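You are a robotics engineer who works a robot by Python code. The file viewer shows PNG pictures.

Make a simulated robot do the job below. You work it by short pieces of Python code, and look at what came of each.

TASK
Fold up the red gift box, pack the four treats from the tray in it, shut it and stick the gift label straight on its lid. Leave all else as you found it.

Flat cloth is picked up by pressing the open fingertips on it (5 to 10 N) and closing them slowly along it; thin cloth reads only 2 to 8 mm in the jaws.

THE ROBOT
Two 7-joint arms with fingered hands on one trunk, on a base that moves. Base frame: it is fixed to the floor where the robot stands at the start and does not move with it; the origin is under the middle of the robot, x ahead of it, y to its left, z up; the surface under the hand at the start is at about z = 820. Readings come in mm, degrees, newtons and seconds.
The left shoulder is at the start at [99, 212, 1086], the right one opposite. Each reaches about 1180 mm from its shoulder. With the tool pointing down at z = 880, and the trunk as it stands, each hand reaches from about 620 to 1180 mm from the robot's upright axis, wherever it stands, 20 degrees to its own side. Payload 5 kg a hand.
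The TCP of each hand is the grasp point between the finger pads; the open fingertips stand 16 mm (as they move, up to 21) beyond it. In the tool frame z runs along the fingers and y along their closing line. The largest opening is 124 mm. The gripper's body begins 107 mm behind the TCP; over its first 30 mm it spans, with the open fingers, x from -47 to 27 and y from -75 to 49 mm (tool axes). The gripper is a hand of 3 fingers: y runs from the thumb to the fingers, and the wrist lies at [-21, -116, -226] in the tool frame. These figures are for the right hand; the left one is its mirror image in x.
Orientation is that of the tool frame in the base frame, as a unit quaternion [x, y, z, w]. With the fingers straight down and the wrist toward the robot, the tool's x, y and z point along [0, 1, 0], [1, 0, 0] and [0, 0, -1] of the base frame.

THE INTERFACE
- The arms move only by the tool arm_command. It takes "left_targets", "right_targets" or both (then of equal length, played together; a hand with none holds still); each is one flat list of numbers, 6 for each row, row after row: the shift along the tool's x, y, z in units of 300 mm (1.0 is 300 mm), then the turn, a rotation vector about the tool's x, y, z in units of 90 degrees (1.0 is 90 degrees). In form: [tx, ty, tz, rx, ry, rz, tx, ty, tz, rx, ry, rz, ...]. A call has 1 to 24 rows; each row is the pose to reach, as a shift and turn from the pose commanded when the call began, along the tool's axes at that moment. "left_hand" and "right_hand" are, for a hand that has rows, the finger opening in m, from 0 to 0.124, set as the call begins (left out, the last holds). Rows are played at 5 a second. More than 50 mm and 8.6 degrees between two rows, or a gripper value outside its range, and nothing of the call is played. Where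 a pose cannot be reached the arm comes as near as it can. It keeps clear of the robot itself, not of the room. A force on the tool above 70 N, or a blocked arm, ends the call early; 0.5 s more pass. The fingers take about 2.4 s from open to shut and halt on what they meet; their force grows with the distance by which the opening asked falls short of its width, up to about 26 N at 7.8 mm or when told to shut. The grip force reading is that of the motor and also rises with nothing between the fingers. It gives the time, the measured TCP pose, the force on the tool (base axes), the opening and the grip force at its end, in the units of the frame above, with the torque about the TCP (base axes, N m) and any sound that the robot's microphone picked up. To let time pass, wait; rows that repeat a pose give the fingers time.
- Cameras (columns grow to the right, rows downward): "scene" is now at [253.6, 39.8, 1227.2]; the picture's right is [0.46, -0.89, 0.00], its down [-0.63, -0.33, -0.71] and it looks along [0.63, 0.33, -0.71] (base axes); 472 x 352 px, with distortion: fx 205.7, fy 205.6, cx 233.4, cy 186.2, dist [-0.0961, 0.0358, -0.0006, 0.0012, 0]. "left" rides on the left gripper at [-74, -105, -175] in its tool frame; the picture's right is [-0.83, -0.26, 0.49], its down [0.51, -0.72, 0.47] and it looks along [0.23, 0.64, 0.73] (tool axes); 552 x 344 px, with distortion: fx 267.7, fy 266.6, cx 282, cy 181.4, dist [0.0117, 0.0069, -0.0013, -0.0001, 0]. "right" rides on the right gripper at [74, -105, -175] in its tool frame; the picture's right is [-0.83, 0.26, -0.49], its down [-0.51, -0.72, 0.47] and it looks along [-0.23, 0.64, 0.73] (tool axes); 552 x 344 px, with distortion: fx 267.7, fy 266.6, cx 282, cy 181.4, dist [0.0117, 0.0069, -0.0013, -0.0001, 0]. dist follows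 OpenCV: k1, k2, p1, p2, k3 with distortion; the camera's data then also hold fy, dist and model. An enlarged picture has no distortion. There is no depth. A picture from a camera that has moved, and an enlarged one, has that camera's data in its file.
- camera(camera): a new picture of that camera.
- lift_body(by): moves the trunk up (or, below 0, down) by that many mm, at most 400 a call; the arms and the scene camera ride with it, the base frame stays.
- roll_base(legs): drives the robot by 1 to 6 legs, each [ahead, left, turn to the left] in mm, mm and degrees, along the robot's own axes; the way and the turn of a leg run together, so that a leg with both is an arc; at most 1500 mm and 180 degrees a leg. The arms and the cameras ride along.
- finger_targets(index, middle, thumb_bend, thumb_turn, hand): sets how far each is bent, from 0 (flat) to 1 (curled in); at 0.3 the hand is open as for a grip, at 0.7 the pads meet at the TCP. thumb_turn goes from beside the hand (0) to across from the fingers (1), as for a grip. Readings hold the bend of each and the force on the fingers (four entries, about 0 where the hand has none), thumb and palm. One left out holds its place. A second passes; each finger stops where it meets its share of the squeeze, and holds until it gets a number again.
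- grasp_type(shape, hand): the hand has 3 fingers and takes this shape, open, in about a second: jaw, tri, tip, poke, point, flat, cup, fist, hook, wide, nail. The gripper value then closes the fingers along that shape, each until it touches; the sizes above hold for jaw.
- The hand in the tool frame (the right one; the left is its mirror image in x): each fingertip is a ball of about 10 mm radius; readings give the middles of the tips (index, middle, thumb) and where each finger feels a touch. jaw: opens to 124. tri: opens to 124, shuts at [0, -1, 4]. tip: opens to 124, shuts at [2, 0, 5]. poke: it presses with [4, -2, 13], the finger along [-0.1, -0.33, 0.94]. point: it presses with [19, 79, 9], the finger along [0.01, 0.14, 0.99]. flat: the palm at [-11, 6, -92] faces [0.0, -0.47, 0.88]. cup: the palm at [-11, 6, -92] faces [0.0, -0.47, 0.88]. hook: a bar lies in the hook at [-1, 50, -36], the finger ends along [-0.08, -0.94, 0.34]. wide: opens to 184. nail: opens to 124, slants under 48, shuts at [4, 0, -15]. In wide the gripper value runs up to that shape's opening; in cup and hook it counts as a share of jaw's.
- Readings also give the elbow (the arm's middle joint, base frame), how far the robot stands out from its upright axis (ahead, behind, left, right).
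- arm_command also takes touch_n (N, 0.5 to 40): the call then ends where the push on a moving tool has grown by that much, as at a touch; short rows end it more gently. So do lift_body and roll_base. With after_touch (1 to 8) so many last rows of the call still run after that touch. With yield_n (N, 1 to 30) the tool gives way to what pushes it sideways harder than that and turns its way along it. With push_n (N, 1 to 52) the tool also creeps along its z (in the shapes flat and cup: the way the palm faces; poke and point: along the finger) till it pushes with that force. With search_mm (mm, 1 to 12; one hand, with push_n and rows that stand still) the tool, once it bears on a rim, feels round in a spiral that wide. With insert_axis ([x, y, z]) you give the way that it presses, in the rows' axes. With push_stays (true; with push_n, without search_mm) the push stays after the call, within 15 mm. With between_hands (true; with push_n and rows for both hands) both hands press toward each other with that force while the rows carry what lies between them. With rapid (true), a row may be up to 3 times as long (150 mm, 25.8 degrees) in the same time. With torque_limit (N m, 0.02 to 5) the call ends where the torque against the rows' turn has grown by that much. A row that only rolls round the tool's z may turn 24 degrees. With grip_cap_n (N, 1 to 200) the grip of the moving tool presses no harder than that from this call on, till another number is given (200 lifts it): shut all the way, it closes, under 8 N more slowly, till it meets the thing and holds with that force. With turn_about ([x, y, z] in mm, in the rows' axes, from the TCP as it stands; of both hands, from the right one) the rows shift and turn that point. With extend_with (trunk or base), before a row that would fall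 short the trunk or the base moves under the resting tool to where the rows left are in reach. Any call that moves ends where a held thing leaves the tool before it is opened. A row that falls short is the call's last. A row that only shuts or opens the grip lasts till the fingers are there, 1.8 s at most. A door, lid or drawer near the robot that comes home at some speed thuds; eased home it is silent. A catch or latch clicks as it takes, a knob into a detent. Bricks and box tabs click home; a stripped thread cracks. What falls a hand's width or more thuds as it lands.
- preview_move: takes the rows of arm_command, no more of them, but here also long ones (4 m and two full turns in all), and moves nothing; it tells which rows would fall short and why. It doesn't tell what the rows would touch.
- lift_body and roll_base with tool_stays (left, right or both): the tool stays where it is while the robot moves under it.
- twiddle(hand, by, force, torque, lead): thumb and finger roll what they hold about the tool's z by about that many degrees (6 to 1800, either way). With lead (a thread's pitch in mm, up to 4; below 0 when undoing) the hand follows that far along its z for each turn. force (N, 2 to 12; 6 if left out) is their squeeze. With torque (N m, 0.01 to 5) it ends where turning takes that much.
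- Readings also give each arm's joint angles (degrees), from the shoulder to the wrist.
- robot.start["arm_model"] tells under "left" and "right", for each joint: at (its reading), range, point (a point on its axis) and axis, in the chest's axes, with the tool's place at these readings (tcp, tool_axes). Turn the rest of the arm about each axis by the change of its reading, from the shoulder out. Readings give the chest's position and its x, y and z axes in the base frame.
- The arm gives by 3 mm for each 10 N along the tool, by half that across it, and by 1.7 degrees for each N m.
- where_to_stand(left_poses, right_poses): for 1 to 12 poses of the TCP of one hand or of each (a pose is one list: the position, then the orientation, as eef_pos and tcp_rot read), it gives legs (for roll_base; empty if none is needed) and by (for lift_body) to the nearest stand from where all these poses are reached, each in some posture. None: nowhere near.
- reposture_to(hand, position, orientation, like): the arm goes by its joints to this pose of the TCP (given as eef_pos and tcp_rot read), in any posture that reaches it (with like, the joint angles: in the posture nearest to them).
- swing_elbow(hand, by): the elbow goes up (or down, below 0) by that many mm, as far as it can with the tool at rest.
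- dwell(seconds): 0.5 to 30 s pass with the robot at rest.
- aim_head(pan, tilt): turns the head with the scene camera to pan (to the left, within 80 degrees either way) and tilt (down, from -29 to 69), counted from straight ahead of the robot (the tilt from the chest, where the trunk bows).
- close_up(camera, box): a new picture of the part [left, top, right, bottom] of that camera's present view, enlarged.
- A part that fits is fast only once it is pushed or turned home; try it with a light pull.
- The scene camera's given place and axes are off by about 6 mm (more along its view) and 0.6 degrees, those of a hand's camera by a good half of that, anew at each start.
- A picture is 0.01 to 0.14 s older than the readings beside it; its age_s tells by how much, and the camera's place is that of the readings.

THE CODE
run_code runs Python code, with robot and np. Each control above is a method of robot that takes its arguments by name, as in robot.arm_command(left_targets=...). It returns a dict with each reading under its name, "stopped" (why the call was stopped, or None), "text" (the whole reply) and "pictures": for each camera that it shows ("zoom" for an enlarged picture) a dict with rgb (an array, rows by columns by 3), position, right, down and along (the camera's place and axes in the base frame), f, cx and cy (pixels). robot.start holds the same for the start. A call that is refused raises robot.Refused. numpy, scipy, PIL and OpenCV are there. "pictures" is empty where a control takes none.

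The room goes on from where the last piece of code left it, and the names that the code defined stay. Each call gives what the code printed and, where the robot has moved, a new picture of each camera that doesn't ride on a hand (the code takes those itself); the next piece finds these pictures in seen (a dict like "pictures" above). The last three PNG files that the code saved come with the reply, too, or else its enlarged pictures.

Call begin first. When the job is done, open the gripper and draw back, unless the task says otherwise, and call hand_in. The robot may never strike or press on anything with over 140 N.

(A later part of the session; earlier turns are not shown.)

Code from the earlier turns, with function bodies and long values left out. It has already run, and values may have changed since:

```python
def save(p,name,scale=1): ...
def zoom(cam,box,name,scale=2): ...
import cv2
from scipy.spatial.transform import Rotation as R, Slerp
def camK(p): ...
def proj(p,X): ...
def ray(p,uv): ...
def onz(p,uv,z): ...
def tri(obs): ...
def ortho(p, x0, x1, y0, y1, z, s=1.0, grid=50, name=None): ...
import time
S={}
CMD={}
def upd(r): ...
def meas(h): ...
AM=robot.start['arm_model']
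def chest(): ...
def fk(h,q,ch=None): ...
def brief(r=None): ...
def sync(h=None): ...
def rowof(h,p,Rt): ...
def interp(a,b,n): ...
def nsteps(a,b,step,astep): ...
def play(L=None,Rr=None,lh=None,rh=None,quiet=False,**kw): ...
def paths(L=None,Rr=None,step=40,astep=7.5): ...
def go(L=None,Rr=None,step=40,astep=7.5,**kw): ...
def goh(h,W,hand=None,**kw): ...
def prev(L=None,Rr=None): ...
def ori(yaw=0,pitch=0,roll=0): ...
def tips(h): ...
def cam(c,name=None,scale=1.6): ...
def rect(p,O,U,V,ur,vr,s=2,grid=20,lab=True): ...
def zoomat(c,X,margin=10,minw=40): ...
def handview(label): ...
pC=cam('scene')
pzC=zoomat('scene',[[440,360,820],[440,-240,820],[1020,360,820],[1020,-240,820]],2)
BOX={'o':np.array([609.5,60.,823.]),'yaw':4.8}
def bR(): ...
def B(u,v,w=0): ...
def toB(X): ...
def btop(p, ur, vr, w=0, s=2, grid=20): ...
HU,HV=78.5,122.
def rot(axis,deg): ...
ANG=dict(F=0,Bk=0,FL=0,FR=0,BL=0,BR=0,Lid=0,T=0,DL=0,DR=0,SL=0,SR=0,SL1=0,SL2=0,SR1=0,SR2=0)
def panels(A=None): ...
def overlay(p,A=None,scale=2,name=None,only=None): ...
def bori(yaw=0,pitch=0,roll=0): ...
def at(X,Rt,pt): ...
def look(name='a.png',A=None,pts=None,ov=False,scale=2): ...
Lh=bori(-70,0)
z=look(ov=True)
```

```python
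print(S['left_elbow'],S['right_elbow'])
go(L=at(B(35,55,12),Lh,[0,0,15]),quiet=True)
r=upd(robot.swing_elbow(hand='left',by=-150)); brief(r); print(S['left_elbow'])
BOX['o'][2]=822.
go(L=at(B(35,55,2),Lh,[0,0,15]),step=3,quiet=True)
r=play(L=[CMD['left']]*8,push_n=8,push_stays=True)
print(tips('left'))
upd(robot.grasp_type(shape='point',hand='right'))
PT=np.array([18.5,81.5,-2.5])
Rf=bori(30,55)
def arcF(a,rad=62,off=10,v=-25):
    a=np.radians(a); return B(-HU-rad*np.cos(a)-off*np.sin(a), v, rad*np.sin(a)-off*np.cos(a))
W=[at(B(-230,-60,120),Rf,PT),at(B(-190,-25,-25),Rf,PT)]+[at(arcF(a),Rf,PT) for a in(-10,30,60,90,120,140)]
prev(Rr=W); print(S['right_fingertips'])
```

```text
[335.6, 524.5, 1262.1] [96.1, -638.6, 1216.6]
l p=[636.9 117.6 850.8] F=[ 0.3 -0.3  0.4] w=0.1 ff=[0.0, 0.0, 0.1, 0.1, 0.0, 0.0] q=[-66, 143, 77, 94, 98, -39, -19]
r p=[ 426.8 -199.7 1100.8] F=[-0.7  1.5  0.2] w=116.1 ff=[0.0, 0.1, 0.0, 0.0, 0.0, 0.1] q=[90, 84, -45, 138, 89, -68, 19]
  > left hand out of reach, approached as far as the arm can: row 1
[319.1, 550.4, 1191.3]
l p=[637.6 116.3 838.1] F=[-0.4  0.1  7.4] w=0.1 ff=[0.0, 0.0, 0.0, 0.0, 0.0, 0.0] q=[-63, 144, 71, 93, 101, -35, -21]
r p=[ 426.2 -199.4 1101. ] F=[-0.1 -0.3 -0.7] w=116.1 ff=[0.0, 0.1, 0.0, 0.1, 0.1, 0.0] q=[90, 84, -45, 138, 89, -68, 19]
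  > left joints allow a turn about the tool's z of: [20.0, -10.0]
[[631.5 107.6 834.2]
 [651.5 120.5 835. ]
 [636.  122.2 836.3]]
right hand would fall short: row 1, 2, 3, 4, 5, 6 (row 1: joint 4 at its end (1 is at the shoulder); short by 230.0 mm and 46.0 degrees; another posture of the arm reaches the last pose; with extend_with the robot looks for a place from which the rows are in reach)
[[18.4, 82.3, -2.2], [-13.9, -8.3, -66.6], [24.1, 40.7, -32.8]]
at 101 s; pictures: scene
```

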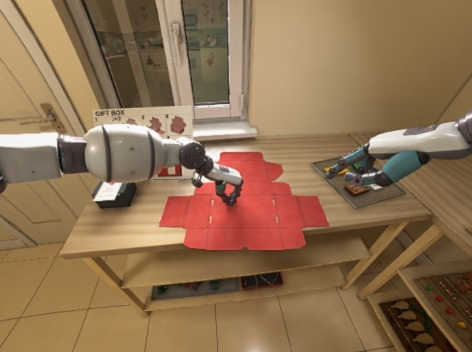

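```python
from scipy.optimize import least_squares
LIM={h:np.array(AM[h]['range']) for h in AM}
def ik1(h,pose,q0,ch=None,it=40,wq=None):
    q=np.array(q0,float); Tt=pose[1].as_matrix()
    for i in range(it):
        tcp,T,pts,axs=fk(h,q,ch)
        e=np.r_[(pose[0]-tcp)/300,R.from_matrix(Tt@T.T).as_rotvec()]
        if np.linalg.norm(e)<2e-3: return q,True
        J=np.vstack([np.cross(axs,tcp-pts).T/300,axs.T])
        dq=J.T@np.linalg.solve(J@J.T+1e-3*np.eye(6),e)
        m=np.abs(dq).max()
        if m>0.4: dq*=0.4/m
        q=np.clip(q+np.degrees(dq),LIM[h][:,0],LIM[h][:,1])
    return q,False
def margin(h,q): return np.minimum(q-LIM[h][:,0],LIM[h][:,1]-q).min()
def iks(h,pose,ch=None,n=40,seed=0):
    rng=np.random.default_rng(seed); out=[]
    for i in range(n):
        q0=LIM[h][:,0]+(0.15+0.7*rng.random(7))*(LIM[h][:,1]-LIM[h][:,0])
        q,ok=ik1(h,pose,q0,ch)
        if ok: out.append((margin(h,q),q,fk(h,q,ch)[2][3]))
    out.sort(key=lambda x:-x[0]); return out
for q4 in(144,135,120,90,40,2):
    q=list(AM['left']['at']); q[3]=q4; pts=fk('left',q)[2]; print(q4,np.linalg.norm(pts[5]-pts[1]).round())
print('shoulders',fk('left',S['left_joint angles'])[2][1],fk('right',S['right_joint angles'])[2][1])
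t=time.time()
for m,q,e in iks('left',CMD['left'])[:14]: print(round(m),q.round(),e.round())
print(time.time()-t)
for yaw,pit in((30,55),(50,50),(70,45)):
    Rf=bori(yaw,pit); pose=at(B(-190,-25,-25),Rf,PT); print(yaw,pit,'wrist',pose[0]+Rf.apply([-21,-116,-226]))
    for m,q,e in iks('right',pose)[:5]: print('  ',round(m),q.round(),e.round())
```

```text
144 354.0
135 420.0
120 523.0
90 702.0
40 889.0
2 921.0
shoulders [ -57.8  251.9 1230. ] [ -21.  -169.9 1230.1]
51 [ 92.  36. -73.  93.  81. -57. -20.] [ 289.  537. 1060.]
51 [ 86.  34. -64.  93.  77. -63. -21.] [ 279.  524. 1023.]
48 [ 82.  32. -57.  93.  73. -67. -23.] [272. 510. 996.]
47 [ 80.  31. -55.  93.  72. -68. -23.] [269. 505. 986.]
41 [ 115.   36. -106.   93.   99.  -37.  -20.] [ 323.  542. 1198.]
41 [ 75.  28. -47.  93.  67. -74. -25.] [260. 479. 951.]
37 [ 72.  25. -42.  93.  64. -78. -27.] [254. 460. 931.]
25 [ 64.  14. -25.  93.  52. -90. -35.] [237. 377. 872.]
23 [ 63.  12. -23.  93.  50. -92. -36.] [235. 363. 866.]
22 [ 63.  11. -22.  93.  49. -93. -37.] [233. 355. 863.]
22 [ 127.   31. -125.   93.  116.  -25.  -27.] [ 343.  512. 1279.]
19 [  62.    7.  -17.   93. -135.   96.  140.] [230. 323. 853.]
17 [ 61.   5. -14.  93.  42. -98. -42.] [228. 306. 849.]
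17 [  61.    4.  -14.   93. -138.   98.  138.] [228. 302. 848.]
0.2834749221801758
30 55 wrist [ 200.3 -184.3  763.4]
   23 [ 45.  60. -80. 121. -89. -49. 126.] [  97. -559.  976.]
   23 [   7.   44.  -31.  121. -113.  -19.  136.] [ -93. -494.  883.]
   23 [ -4.  13.  -4. 121. -69.  20.  78.] [-225. -297.  815.]
   23 [ -4.  13.  -4. 121. -70.  21.  79.] [-226. -291.  814.]
   23 [ -4.  11.  -3. 121. -73.  22.  81.] [-229. -278.  812.]
50 50 wrist [ 281.8 -248.8  789.4]
   27 [  5.  26.  -5. 117. -74.  35.  95.] [-136. -391.  820.]
   27 [  70.   66. -100.  117.   75.   36.  -27.] [ 163. -579. 1060.]
   27 [  5.  17.   2. 117. -82.  45.  98.] [-154. -322.  795.]
   27 [  7.  36. -12. 117. 119. -25. -93.] [-105. -454.  853.]
   27 [  9.  42. -18. 117. -48.  20.  76.] [ -80. -489.  876.]
70 45 wrist [ 381.6 -279.6  815.4]
   34 [ 18.  11.   9. 110. -88.  77. 104.] [ -58. -273.  763.]
   34 [ 22.  46. -21. 110. 124. -41. -90.] [   7. -504.  887.]
   34 [ 20.  41. -16. 110. -63.  46.  95.] [ -12. -476.  861.]
   34 [ 19.  40. -14. 110. 115. -47. -84.] [ -16. -469.  855.]
   34 [ 27.  53. -32. 110. -44.  34.  82.] [  40. -537.  927.]
at 101 s; pictures: none, as the robot has not moved
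```

```python
def repost(h,pose,like):
    r=upd(robot.reposture_to(hand=h,position=np.array(pose[0]).tolist(),orientation=pose[1].as_quat().tolist(),like=list(map(float,like))))
    sync(h); brief(r); return r
go(L=at(B(35,55,25),Lh,[0,0,15]),step=8,quiet=True)
PK_L=(np.array([470,250,1080.]),bori(-50))
go(L=[at(B(0,80,150),Lh,[0,0,15]),PK_L])
for m,q,e in iks('left',PK_L)[:8]: print(round(m),q.round(),e.round())
upd(robot.grasp_type(shape='nail',hand='right')); play(Rr=[CMD['right']]*12,rh=0.03,quiet=True)
print(S['right_fingertips'])
r=upd(robot.finger_targets(index=0.05,middle=0.05,hand='right')); upd(robot.dwell(seconds=1.5)); print(S['right_fingertips'],S['right_bend'])
```

```text
l p=[ 467.1  252.6 1076.4] F=[-1.4 -0.4 -0.7] w=0.1 ff=[0.1, 0.1, 0.1, 0.0, 0.1, 0.1] q=[-31, 115, 65, 127, 94, -48, 12]
r p=[ 427.  -199.6 1100.7] F=[-0.1  0.3  0.4] w=119.2 ff=[0.0, 0.1, 0.0, 0.0, 0.1, 0.1] q=[91, 85, -46, 138, 89, -68, 19]
  > left joints allow a turn about the tool's z of: [190.0, -140.0]
17 [ -6. 127.  33. 127. 107. -30.   7.] [ 107.  635. 1465.]
17 [ 74.  44. -22. 127.  75. -97.   8.] [ 192.  597. 1007.]
17 [ 77.  48. -27. 127.  77. -92.   9.] [ 183.  618. 1032.]
17 [ 78.  50. -29. 127.  78. -90.  10.] [ 179.  627. 1045.]
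17 [ 85.  56. -39. 127.  81. -82.  11.] [ 164.  657. 1097.]
17 [119.  66. -81. 127.  89. -62.  13.] [ 133.  692. 1239.]
17 [-17. 120.  48. 127.  99. -40.  11.] [ 112.  667. 1399.]
15 [-51. 114.  89. 127.  91. -58.  13.] [ 128.  692. 1269.]
[[3.9, 25.5, -14.5], [-12.6, -4.3, -57.6], [2.8, -26.4, -17.2]]
[[12.2, 95.3, -12.9], [-14.5, 68.8, -8.8], [2.8, -26.4, -17.2]] [0.19, 0.34, 0.5, 1.0]
at 114 s; pictures: scene
```

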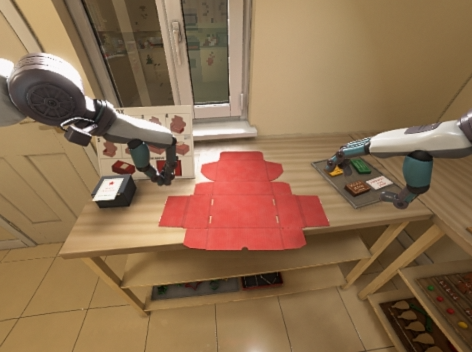

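```python
r=upd(robot.finger_targets(index=0.05,middle=0.05,hand='right')); print(S['right_fingertips'],S['right_bend'])
r=upd(robot.finger_targets(index=0.05,middle=0.05,hand='right')); print(S['right_fingertips'],S['right_bend'])
repost('left',PK_L,[85,56,-39,127,81,-82,11])
go(L=[at(B(35,70,100),Lh,[0,0,15]),at(B(35,70,12),Lh,[0,0,15])])
go(L=at(B(35,70,2),Lh,[0,0,15]),step=3,quiet=True)
r=play(L=[CMD['left']]*8,push_n=8,push_stays=True); print(S['left_elbow'])
TH=np.array(S['right_fingertips'][2])
Rf=bori(15,12)
W=[at(B(-200,-50,100),Rf,TH),at(B(-190,-50,-20),Rf,TH)]+[at(arcF(a,68,v=-50),Rf,TH) for a in(-8,30,60,90,120,140)]
prev(Rr=W)
```

```text
[[14.4, 110.4, -21.1], [-15.6, 94.2, -6.5], [2.8, -26.4, -17.2]] [0.07, 0.2, 0.5, 1.0]
[[14.6, 112.0, -23.1], [-14.9, 115.0, -10.7], [2.8, -26.4, -17.2]] [0.05, 0.09, 0.5, 1.0]
l p=[ 469.2  248.7 1080.5] F=[0.5 0.7 0.2] w=0.1 ff=[0.1, 0.0, 0.0, 0.1, 0.0, 0.0] q=[85, 56, -39, 127, 81, -82, 11]
r p=[ 426.9 -199.6 1100.8] F=[ 0.6  0.2 -0.7] w=124.1 ff=[0.0, 0.0, 0.0, 0.1, 0.0, 0.1] q=[90, 85, -46, 138, 89, -68, 19]
l p=[636.3 132.9 848.3] F=[ 0.3 -0.4 -0.3] w=0.1 ff=[0.0, 0.0, 0.0, 0.0, 0.1, 0.1] q=[80, 33, -54, 94, 73, -69, -24]
r p=[ 426.8 -199.4 1100.9] F=[ 0.2 -0.2  0.3] w=124.1 ff=[0.1, 0.0, 0.0, 0.1, 0.1, 0.1] q=[90, 85, -45, 138, 89, -68, 19]
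  > left joints allow a turn about the tool's z of: [160.0, -110.0]
l p=[638.8 134.  837.9] F=[0.  1.4 6.6] w=0.1 ff=[0.1, 0.0, 0.0, 0.0, 0.0, 0.1] q=[79, 32, -54, 93, 73, -68, -24]
r p=[ 426.  -199.5 1101.1] F=[-0.2 -0.1  0.6] w=124.1 ff=[0.0, 0.0, 0.1, 0.0, 0.0, 0.0] q=[90, 85, -45, 138, 89, -68, 19]
  > left joints allow a turn about the tool's z of: [150.0, -110.0]
[259.5, 515.2, 984.7]
right hand would fall short: row 1, 2 (row 1: joint 4 at its end (1 is at the shoulder); short by 173.0 mm and 15.0 degrees; another posture of the arm reaches the last pose; with extend_with the robot looks for a place from which the rows are in reach)
at 130 s; pictures: scene
```

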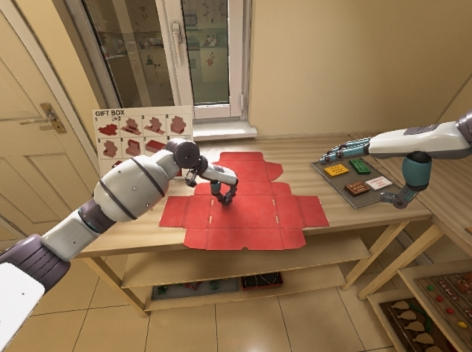

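```python
def hold(h,X,Rt,n=8,above=60,pt=[0,0,15]):
    goh(h,[at(np.array(X)+[0,0,above],Rt,pt),at(np.array(X)+[0,0,14],Rt,pt)],quiet=True)
    goh(h,at(np.array(X)+[0,0,2],Rt,pt),step=3,quiet=True)
    return play(**{'L' if h=='left' else 'Rr':[CMD[h]]*8},push_n=n,push_stays=True)
def up(h,d=30,step=10): 
    sync(h); return goh(h,(CMD[h][0]+[0,0,d],CMD[h][1]),step=step,quiet=True)
up('left',60,15)
r=upd(robot.roll_base(legs=[[-100,0,0]])); sync(); print(S['robot x, y, heading'])
hold('left',B(35,75),Lh)
W=[at(B(-200,-50,100),Rf,TH),at(B(-190,-50,-20),Rf,TH)]+[at(arcF(a,68,v=-50),Rf,TH) for a in(-8,30,60,90,120,140)]
prev(Rr=W)
for m,q,e in iks('right',W[1])[:6]: print(round(m),q.round(),e.round())
```

```text
[-211.1, 24.0, 4.9]
l p=[634.9 135.8 837.9] F=[0.  1.3 8. ] w=0.1 ff=[0.0, 0.0, 0.0, 0.1, 0.0, 0.1] q=[85, 25, -53, 74, 76, -69, -36]
r p=[ 327.7 -207.7 1100.4] F=[-0.9  1.  -0.3] w=124.1 ff=[0.1, 0.0, 0.1, 0.0, 0.0, 0.1] q=[90, 84, -45, 138, 89, -68, 19]
  > left joints allow a turn about the tool's z of: [90.0, -130.0]
every row is in reach
21 [ 91.  50. -92. 123.  14. -62.  77.] [ 204. -496. 1074.]
21 [ 62.  45. -58. 123.  14. -67.  54.] [ 124. -475.  942.]
21 [ 32.   3. -11. 123.   6. -77.  -2.] [ -51. -189.  754.]
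21 [ 32.   1.  -9. 123.   5. -78.  -4.] [ -55. -173.  753.]
21 [ 39.  24. -26. 123.  11. -74.  22.] [  12. -344.  798.]
21 [ 71.  48. -69. 123.  15. -65.  62.] [ 152. -489.  984.]
at 137 s; pictures: scene
```

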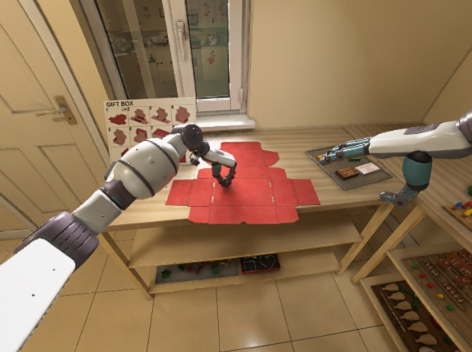

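```python
Rf=bori(8,25)
go(Rr=[at(B(-200,-60,100),Rf,TH),at(B(-190,-60,-22),Rf,TH)],step=25)
go(Rr=at(arcF(-8,66,v=-60),Rf,TH),step=8,touch_n=3)
z=look('a.png',ov=True)
r=go(Rr=[at(arcF(a,66,v=-60),Rf,TH) for a in range(0,50,5)],step=8,touch_n=8)
z=look('b.png',A={'F':45},ov=True)
```

```text
l p=[635.  135.7 837.9] F=[-0.5  1.   8.5] w=0.1 ff=[0.0, 0.0, 0.0, 0.0, 0.0, 0.0] q=[85, 25, -53, 74, 76, -69, -36]
r p=[453.6 -10.8 797.3] F=[-0.2  0.4  0.1] w=124.1 ff=[0.0, 0.0, 0.0, 0.0, 0.0, 0.0] q=[62, 48, -66, 126, -8, -66, 72]
  > right joints allow a turn about the tool's z of: [120.0, -80.0]
l p=[635.  135.6 837.9] F=[0.2 1.2 6.9] w=0.1 ff=[0.0, 0.0, 0.0, 0.0, 0.1, 0.0] q=[85, 25, -53, 74, 76, -69, -36]
r p=[501.9  -7.1 799.7] F=[-0.2 -0.1 -0.2] w=124.1 ff=[0.0, 0.0, 0.0, 0.1, 0.1, 0.1] q=[65, 46, -65, 120, -4, -62, 70]
  > right joints allow a turn about the tool's z of: [130.0, -70.0]
l p=[636.3 135.5 843.6] F=[3.6 0.7 9.8] w=0.1 ff=[0.0, 0.0, 0.0, 0.0, 0.1, 0.0] q=[86, 25, -52, 74, 76, -70, -36]
r p=[511.6  -6.2 857.3] F=[-4.1 -1.2 -2.9] w=128.1 ff=[0.0, 0.0, 0.0, 0.1, 4.3, 0.0] q=[69, 47, -63, 123, 2, -66, 67]
  > right joints allow a turn about the tool's z of: [120.0, -280.0]
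at 148 s; pictures: scene, a.png, b.png
```

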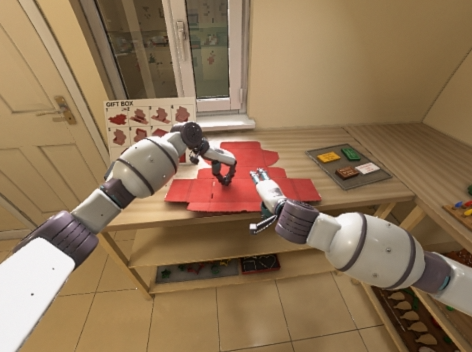

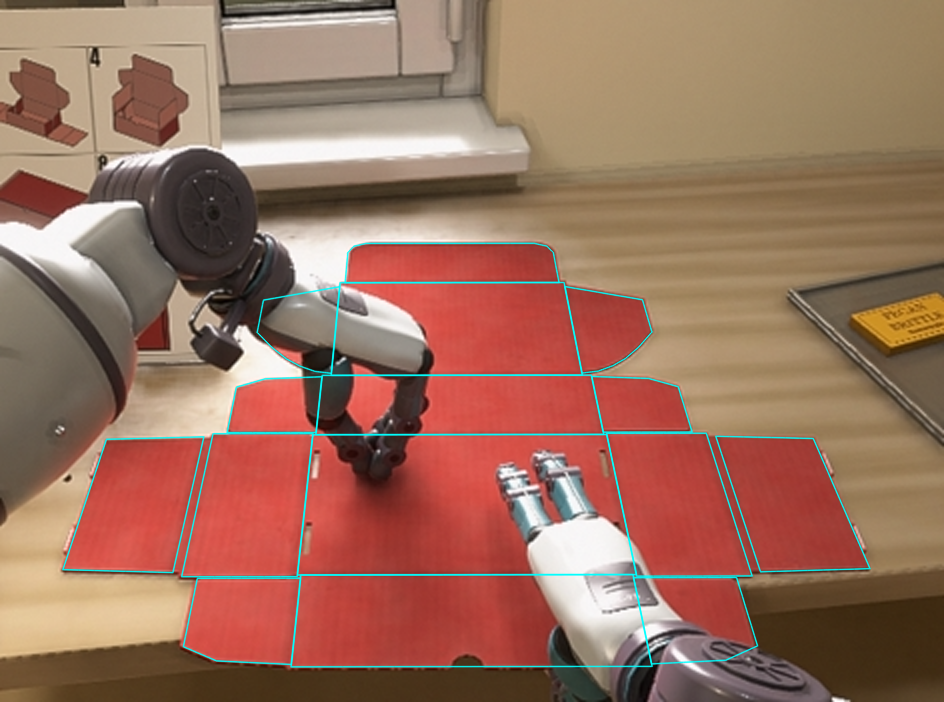

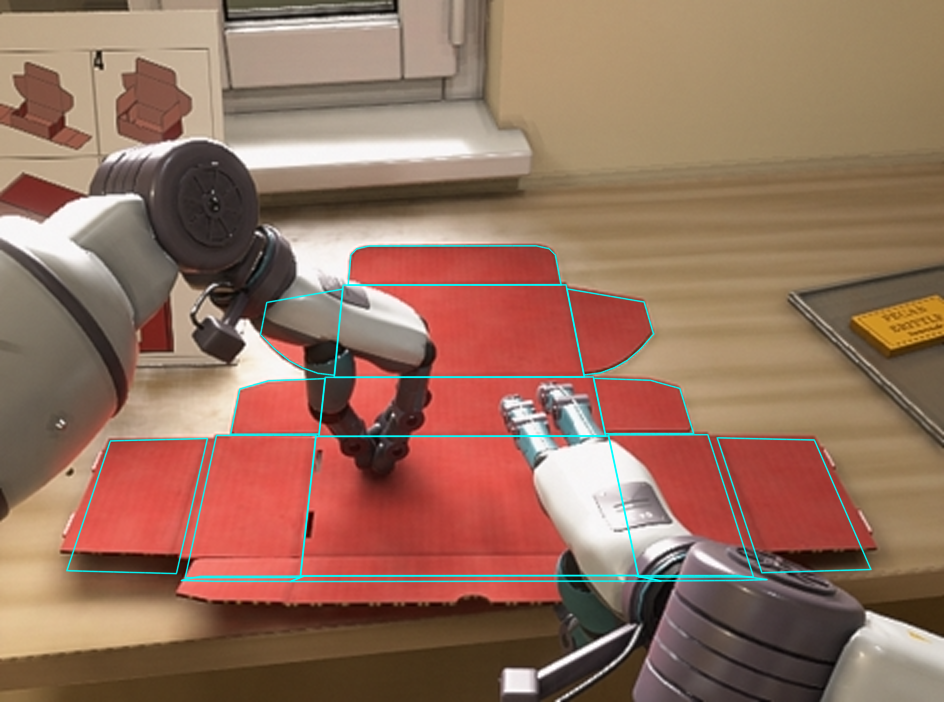

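```python
r=go(Rr=[at(arcF(a,66,v=-60),Rf,TH) for a in range(40,-12,-10)],step=10)
z=look('a.png',A={'F':15},ov=True)
up('left',20)
hold('left',B(8,70),Lh,n=18,above=20); print(tips('left'),S['left_fingertips'])
z=look('b.png',A={'F':15},ov=True)
```

```text
l p=[633.8 136.7 838.4] F=[0.  0.1 8.7] w=0.1 ff=[0.0, 0.1, 0.0, 0.0, 0.0, 0.0] q=[85, 25, -53, 74, 76, -69, -36]
r p=[501.8  -5.7 796.3] F=[-0.6 -0.2  0.7] w=124.4 ff=[0.1, 0.0, 0.0, 0.0, 0.1, 0.0] q=[65, 46, -65, 120, -4, -62, 70]
  > right joints allow a turn about the tool's z of: [130.0, -80.0]
l p=[611.1 129.4 838.7] F=[-0.8  2.3 18.4] w=0.1 ff=[0.0, 0.0, 0.0, 0.1, 0.1, 0.1] q=[83, 26, -52, 79, 75, -69, -33]
r p=[501.1  -6.6 798.7] F=[-0.9 -0.3  0.8] w=123.8 ff=[0.0, 0.0, 0.1, 0.0, 0.0, 0.0] q=[65, 46, -65, 120, -4, -62, 70]
  > left joints allow a turn about the tool's z of: [130.0, -130.0]
[[604.9 121.2 835.3]
 [625.  133.6 835.7]
 [611.1 135.  837.2]] [[-9.1, 4.8, 3.4], [14.4, 2.1, 3.1], [2.4, -5.1, 1.5]]
at 155 s; pictures: scene, a.png, b.png
```

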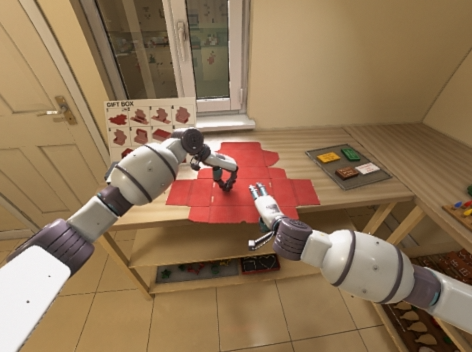

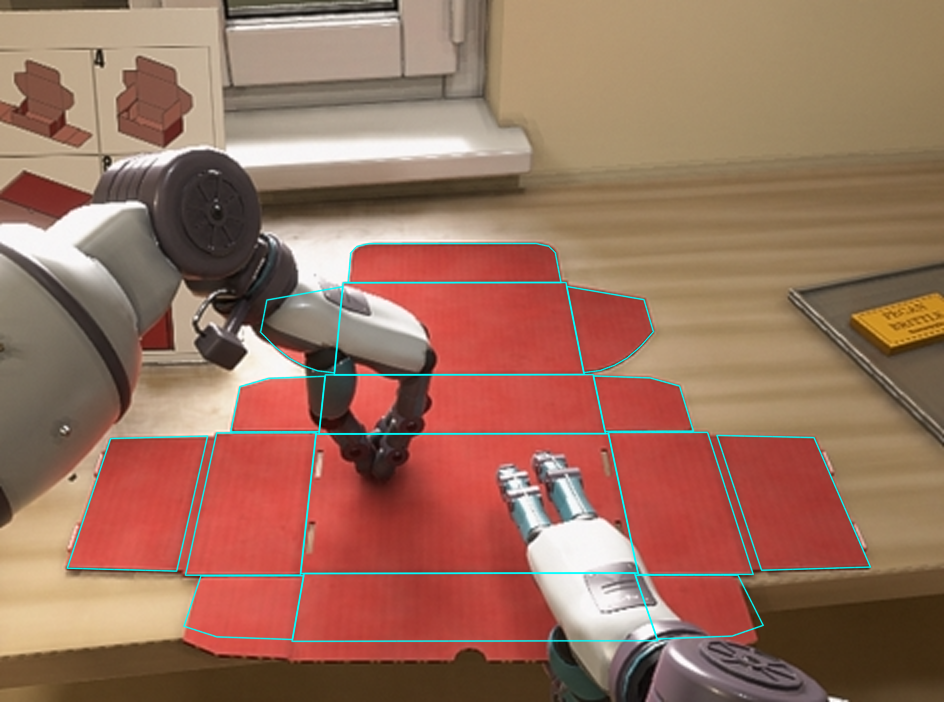

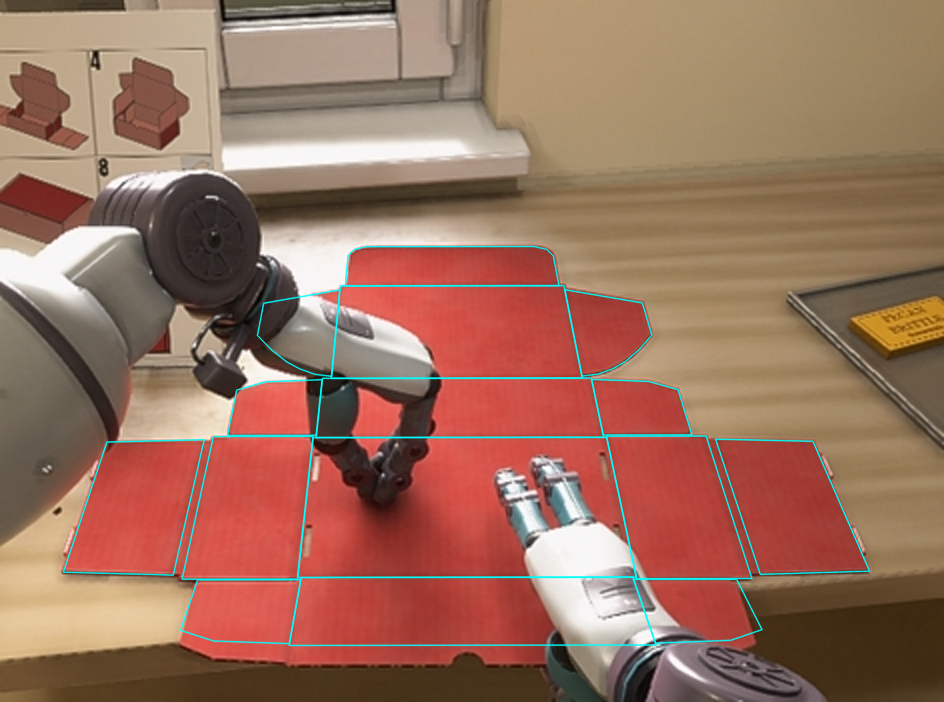

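```python
def F(h): return np.array(S[h+'_ft_force'])
def bF(h): return bR().inv().apply(F(h))
for a in (10,20,30,45,60,75,90):
    pose=at(arcF(a,66,v=-60),Rf,TH)
    r=go(Rr=pose,step=6,touch_n=10,quiet=True); upd(robot.dwell(seconds=0.5))
    print(a,'R',bF('right'),'L',bF('left'),toB(tips('right')[2]),toB(tips('left')[0]))
    if r['stopped']: break
z=look('a.png',A={'F':90},ov=True)
p=cam('left','b.png'); p=cam('right','c.png')
```

```text
10 R [ 0.2  0.3 -2.1] L [-1.3  2.8 17.3] [-146.   -59.     1.1] [ 3.  61.2 13.3]
20 R [ 1.  -0.4 -4.8] L [-0.7  2.7 18.7] [-145.1  -58.6   13. ] [ 3.  61.2 13.3]
30 R [ 0.3 -0.2 -4.8] L [-1.1  3.3 18.8] [-142.8  -60.2   21.7] [ 3.1 61.1 13.3]
45 R [-1.2 -0.6 -4.3] L [ 0.1  1.7 17.9] [-134.9  -59.1   37.6] [ 3.  60.5 12.4]
60 R [-2.7 -0.8 -5. ] L [ 0.3  2.1 18.9] [-124.9  -58.3   50.7] [ 3.  60.5 12.4]
75 R [-3.   0.4 -3.5] L [ 1.4  1.2 17.5] [-110.7  -59.2   59.5] [ 3.1 60.4 12.4]
90 R [-3.6 -0.6 -1.5] L [ 2.   0.2 17.1] [-91.9 -59.4  65.9] [ 2.9 59.5 14.7]
at 166 s; pictures: scene, a.png, b.png, c.png
```

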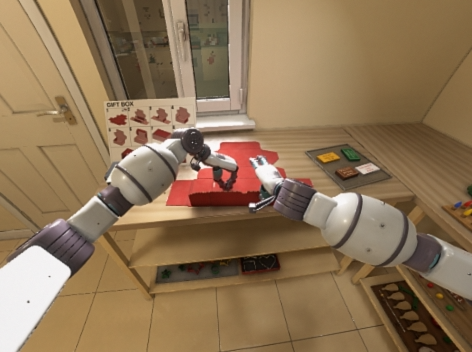

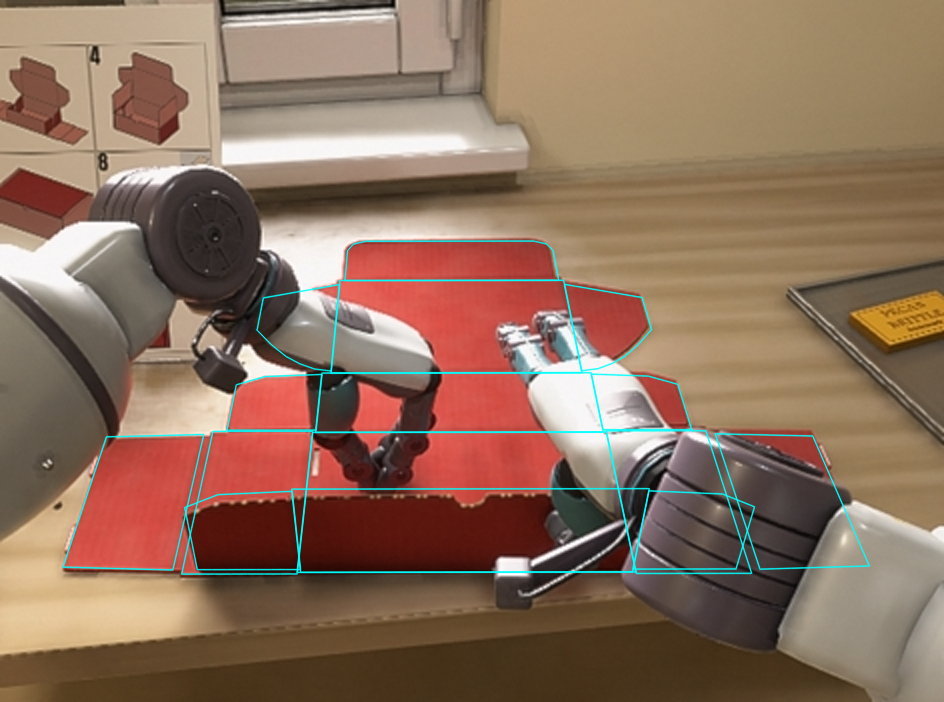

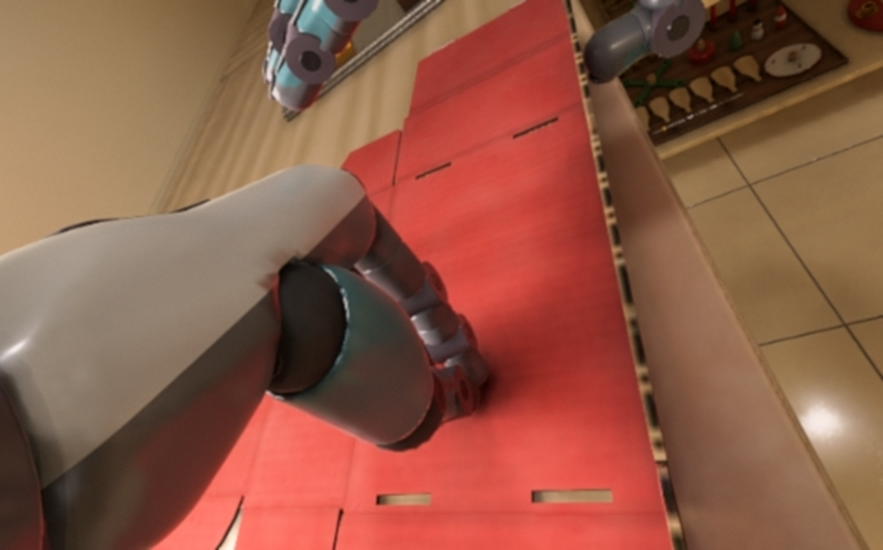

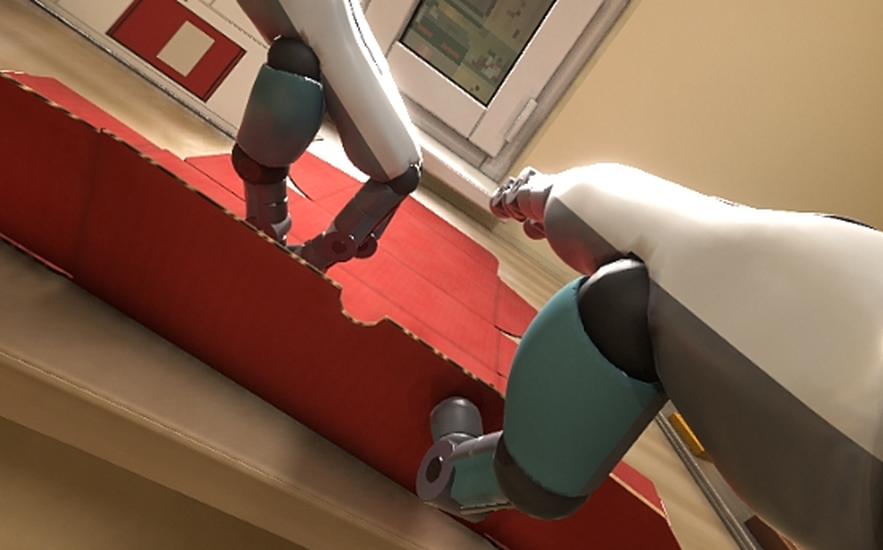

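```python
for a in (100,110,120):
    r=go(Rr=at(arcF(a,66,v=-60),Rf,TH),step=6,touch_n=10,quiet=True); upd(robot.dwell(seconds=0.5))
    print(a,'R',bF('right'),'L',bF('left'),toB(tips('right')[2]),toB(tips('left')[0]))
    if r['stopped']: break
FP=[B(-170,210),B(-170,-210),B(0,210,100),B(0,-210,100)]
z=look('a.png',A={'F':115},ov=True,pts=FP)
r=go(Rr=[at(arcF(a,66,v=-60),Rf,TH) for a in range(110,30,-10)],step=10,quiet=True)
upd(robot.dwell(seconds=1))
z=look('b.png',A={'F':90},ov=True,pts=FP)
p=cam('left'); overlay(p,{'F':90},1.6,'c.png')
```

```text
100 R [-4.  -0.8 -0.9] L [ 3.7  0.3 17.8] [-80.8 -59.7  66.5] [ 2.9 59.5 14.7]
110 R [-4.  -0.2 -0.5] L [ 2.6 -0.  17.1] [-69.7 -59.   66. ] [ 2.9 59.5 14.7]
120 R [-4.5 -0.1  0.4] L [ 2.4  0.4 17. ] [-57.4 -59.7  64.7] [ 2.9 59.5 14.7]
at 175 s; pictures: scene, a.png, b.png, c.png
```

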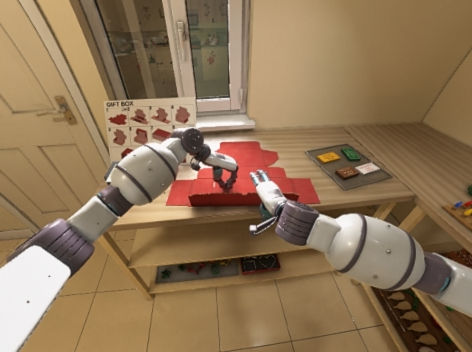

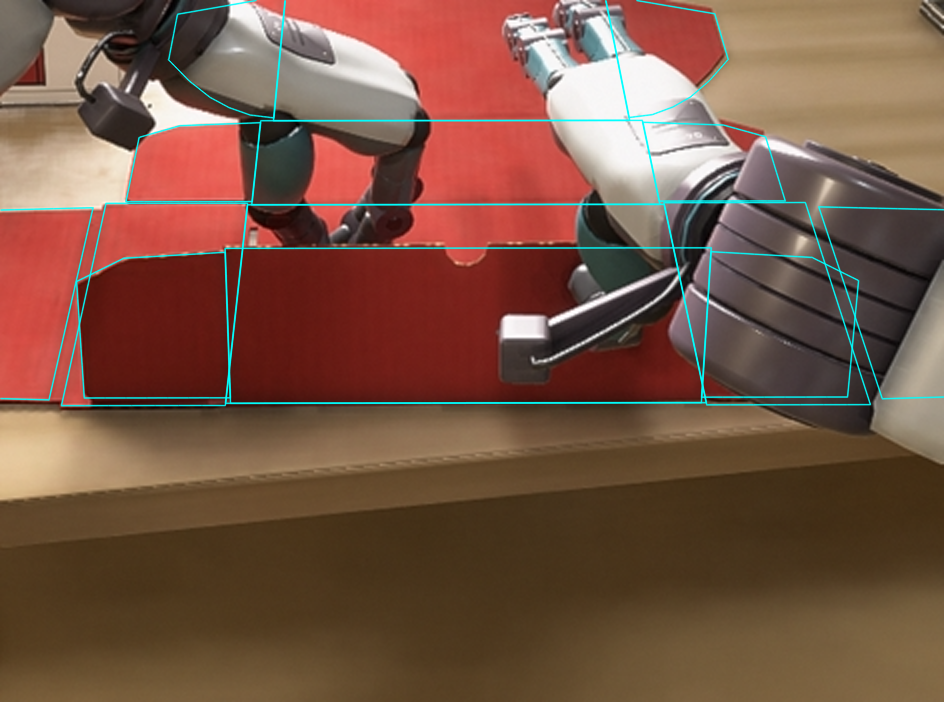

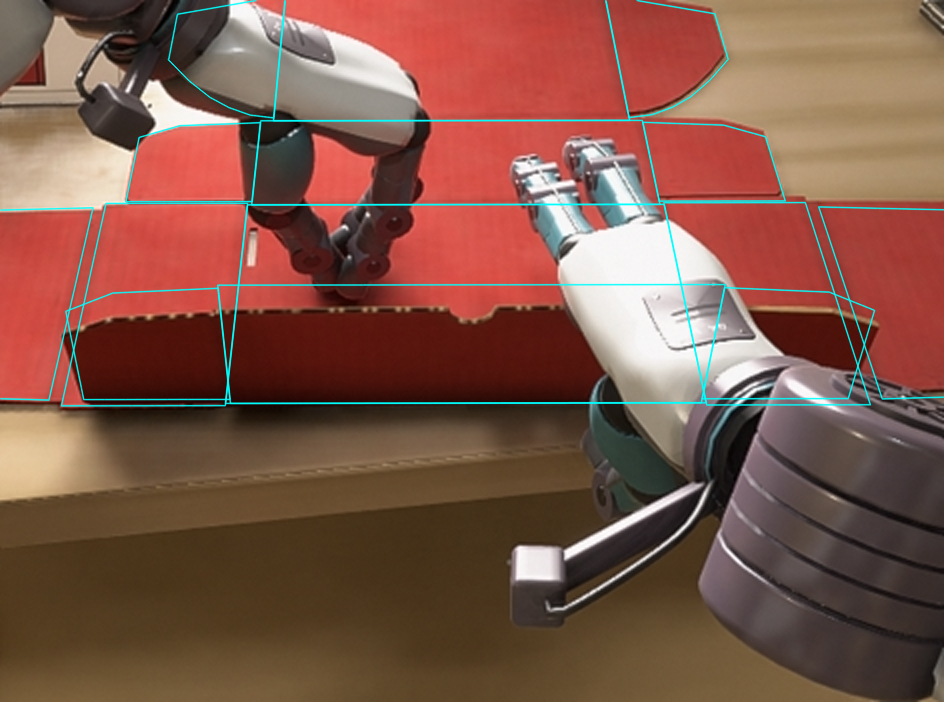

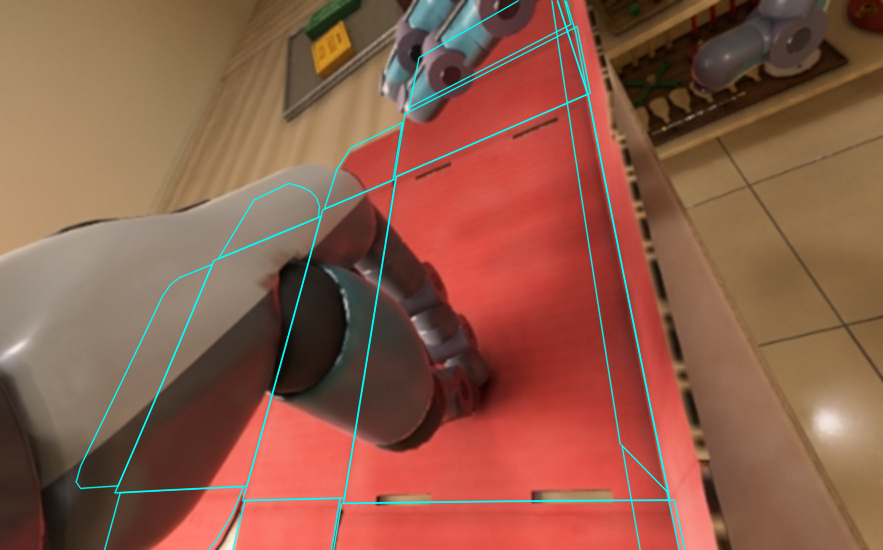

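```python
up('left',20)
hold('left',B(28,70),Lh,n=18,above=20)
r=go(Rr=[at(arcF(a,66,v=-60),Rf,TH) for a in range(50,121,10)],step=10,quiet=True)
for a in (128,136):
    r=go(Rr=at(arcF(a,66,v=-60),Rf,TH),step=5,touch_n=10,quiet=True); upd(robot.dwell(seconds=0.5))
    print(a,'R',bF('right'),'L',bF('left'),toB(tips('right')[2]),toB(tips('left')[0]))
    if r['stopped']: break
z=look('a.png',A={'F':132},ov=True,pts=FP)
r=go(Rr=[at(arcF(a,66,v=-60),Rf,TH) for a in range(130,40,-10)],step=10,quiet=True)
upd(robot.dwell(seconds=1))
z=look('b.png',A={'F':90},ov=True,pts=FP)
p=cam('left'); overlay(p,{'F':90},1.6,'c.png',only=['F','base','FL'])
```

```text
!! off target left 13.069429979918814 0.4131404191836451
l p=[630.6 130.1 838. ] F=[-0.7  1.8 18.1] w=0.1 ff=[0.0, 0.0, 0.0, 0.1, 0.1, 0.0] q=[85, 24, -52, 74, 75, -70, -36]
r p=[506.6  -7.9 855.5] F=[-0.5  0.1 -0.9] w=123.5 ff=[0.0, 0.0, 0.1, 0.1, 0.1, 0.0] q=[69, 47, -63, 123, 2, -66, 67]
  > left joints allow a turn about the tool's z of: [90.0, -130.0]
128 R [-4.2  0.6 -0.1] L [ 0.7  1.7 18.3] [-48.  -59.1  62.5] [22.3 60.3 12.6]
136 R [-3.9  0.   0.7] L [ 1.5  1.7 17.3] [-41.2 -58.7  57.9] [22.3 60.3 12.6]
at 192 s; pictures: scene, a.png, b.png, c.png
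```

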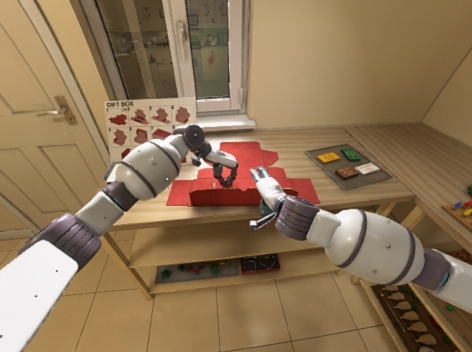

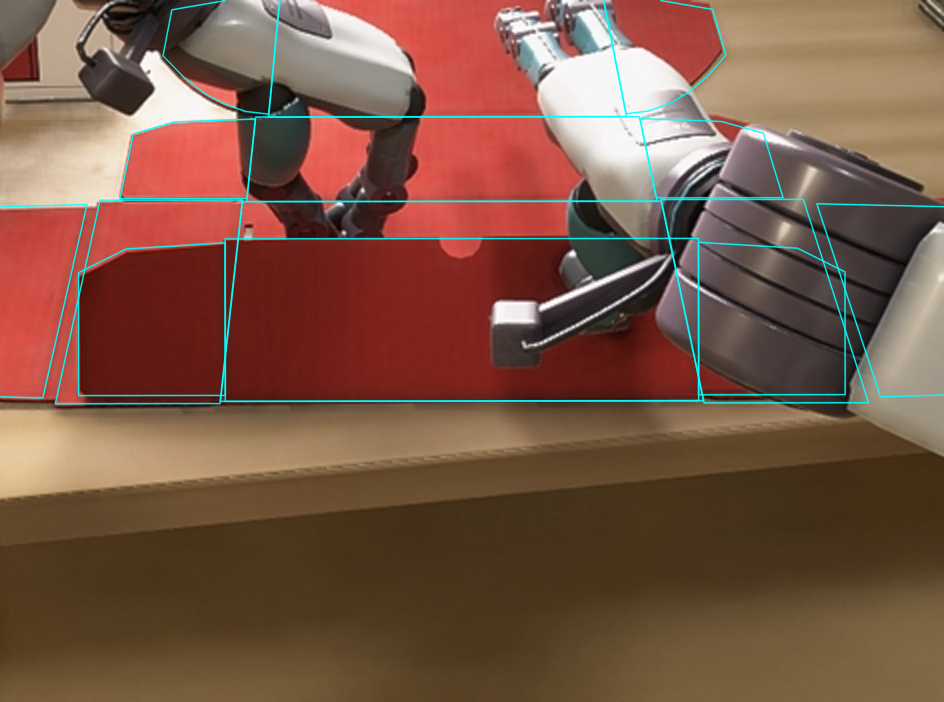

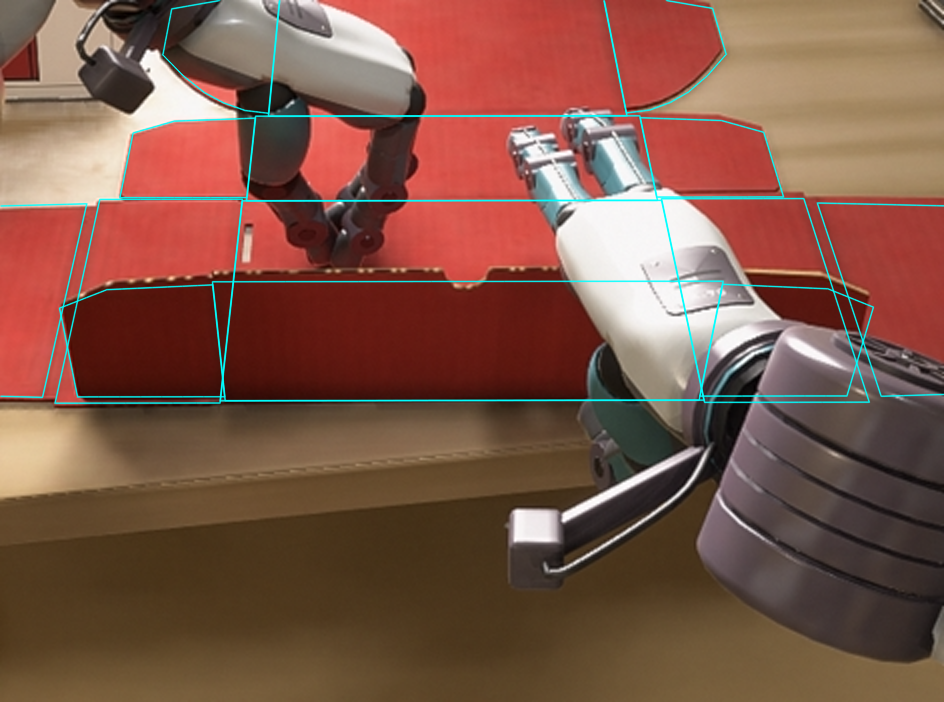

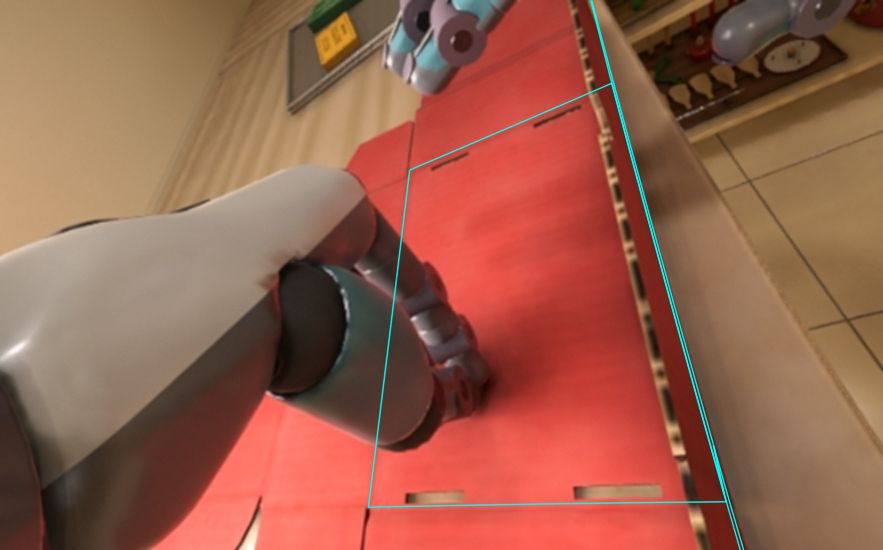

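```python
_play=play
def play(L=None,Rr=None,**kw):
    r=_play(L,Rr,**kw)
    for h,P in(('left',L),('right',Rr)):
        if P and np.linalg.norm(F(h))<1.8:
            m=meas(h)
            if np.linalg.norm(m[0]-CMD[h][0])>2.6 or np.degrees((m[1].inv()*CMD[h][1]).magnitude())>1.2: CMD[h]=m
    return r
def up(h,d=30,step=10):
    sync(h); goh(h,(CMD[h][0]+[0,0,d],CMD[h][1]),step=step,quiet=True); sync(h)
ANG['F']=96
go(Rr=at(B(-180,-80,160),Rf,TH),step=25,quiet=True)
up('left',130,15)
go(L=(B(-80,200,260),bori(-50)),Rr=(B(-120,-240,260),bori(35)))
r=upd(robot.roll_base(legs=[[190,0,0]])); sync(); print(S['robot x, y, heading'])
upd(robot.aim_head(pan=0,tilt=45))
def inpoly_hit(o,X,q):
    n=np.cross(q[1]-q[0],q[-1]-q[0]); n/=np.linalg.norm(n)
    d=X-o; den=d@n; t=((q[0]-o)@n)/np.where(np.abs(den)<1e-9,1e-9,den)
    H=o+d*t[:,None]; ok=(t>0)&(t<1-1.5/np.linalg.norm(d,axis=1))
    s=np.array([np.cross(q[(i+1)%len(q)]-q[i],H-q[i])@n for i in range(len(q))])
    return ok&((s>=0).all(0)|(s<=0).all(0))
def edgepts(A=None,only=None,sp=None):
    P,_=panels(A); X=[];D=[];N=[]
    for k,q in P.items():
        if only and k not in only: continue
        for i in range(len(q)):
            a,b=q[i],q[(i+1)%len(q)]; L_=np.linalg.norm(b-a); n=max(1,int(round(L_/6-0.01)))
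            for t in (np.arange(n)+.5)/n: X.append(a+(b-a)*t); D.append((b-a)/L_); N.append(k)
    return np.array(X),np.array(D),N,P
def fit(pics,keys,only=None,rng=(10,6,3),verbose=True):
    def get(): return np.array([{'x':BOX['o'][0],'y':BOX['o'][1],'z':BOX['o'][2],'yaw':BOX['yaw']}.get(k,ANG.get(k)) for k in keys],float)
    def put(x):
        for k,v in zip(keys,x):
            if k in('x','y','z'): BOX['o']['xyz'.index(k)]=v
            elif k=='yaw': BOX['yaw']=v
            else: ANG[k]=v
    from scipy.ndimage import map_coordinates
    for rg in rng:
        X,D,N,P=edgepts(None,only); obs=[]
        for p in pics:
            im=cv2.GaussianBlur(p['rgb'].astype(np.float32),(0,0),0.7); H,W=im.shape[:2]
            vis=np.ones(len(X),bool)
            for k,q in P.items(): vis&=~inpoly_hit(np.array(p['position']),X,q)
            uv=proj(p,X); t=proj(p,X+D)-uv; t/=np.linalg.norm(t,axis=1,keepdims=True)+1e-9; n=np.c_[-t[:,1],t[:,0]]
            vis&=(uv[:,0]>rg+2)&(uv[:,0]<W-rg-2)&(uv[:,1]>rg+2)&(uv[:,1]<H-rg-2)
            s=np.arange(-rg-1,rg+1.01,0.5); Q=uv[:,None]+s[None,:,None]*n[:,None]
            C=np.stack([map_coordinates(im[...,c],[Q[...,1],Q[...,0]],order=1) for c in range(3)],-1)
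            red=(C[...,0]>1.75*C[...,1])&(C[...,0]>1.7*C[...,2])&(C[...,0]>35)
            g=np.linalg.norm(C[:,4:]-C[:,:-4],axis=2)*(red[:,4:]|red[:,:-4]); ss=s[2:-2]
            j=(np.minimum(g,60)*np.exp(-(ss/rg)**2)+0.05*g).argmax(1); gj=g[np.arange(len(j)),j]
            ok=vis&(gj>14); obs.append((p,ok,uv+ss[j][:,None]*n,n))
        x0=get()
        def res(x):
            put(x); Xn=edgepts(None,only)[0]
            return np.r_[np.concatenate([((proj(p,Xn[ok])-tg[ok])*n[ok]).sum(1) for p,ok,tg,n in obs]),0.02*(x-x0)]
        so=least_squares(res,x0,loss='cauchy',f_scale=max(0.8,rg/4),x_scale=1.0,diff_step=None,max_nfev=15); put(so.x)
    if verbose: print({k:round(float(v),1) for k,v in zip(keys,so.x)},'n',len(so.fun),'med',np.median(np.abs(so.fun)).round(2))
ALLP=lambda:[B(-170,300),B(-170,-300),B(100,300,100),B(100,-300,100),B(400,0,0)]
z=zoomat('scene',ALLP(),2)
t=time.time(); fit([z],['x','y','yaw','F']); print(time.time()-t)
overlay(z,None,2,'a.png');
```

```text
l p=[ 509.7  251.5 1081.3] F=[-0.4  0.1 -0.4] w=0.1 ff=[0.0, 0.0, 0.0, 0.0, 0.1, 0.0] q=[90, 44, -42, 106, 77, -84, -1]
r p=[ 511.7 -189.7 1080.1] F=[-0.7  0.5  0.2] w=123.4 ff=[0.1, 0.0, 0.0, 0.0, 0.1, 0.0] q=[95, 64, -52, 113, 81, -73, 10]
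  > left joints allow a turn about the tool's z of: [170.0, -170.0]
  > right joints allow a turn about the tool's z of: [170.0, -180.0]
[-28.7, 43.1, 4.9]
{'x': 608.4, 'y': 58.8, 'yaw': 5.8, 'F': 95.3} n 833 med 0.09
0.4178280830383301
at 201 s; pictures: scene, a.png
```

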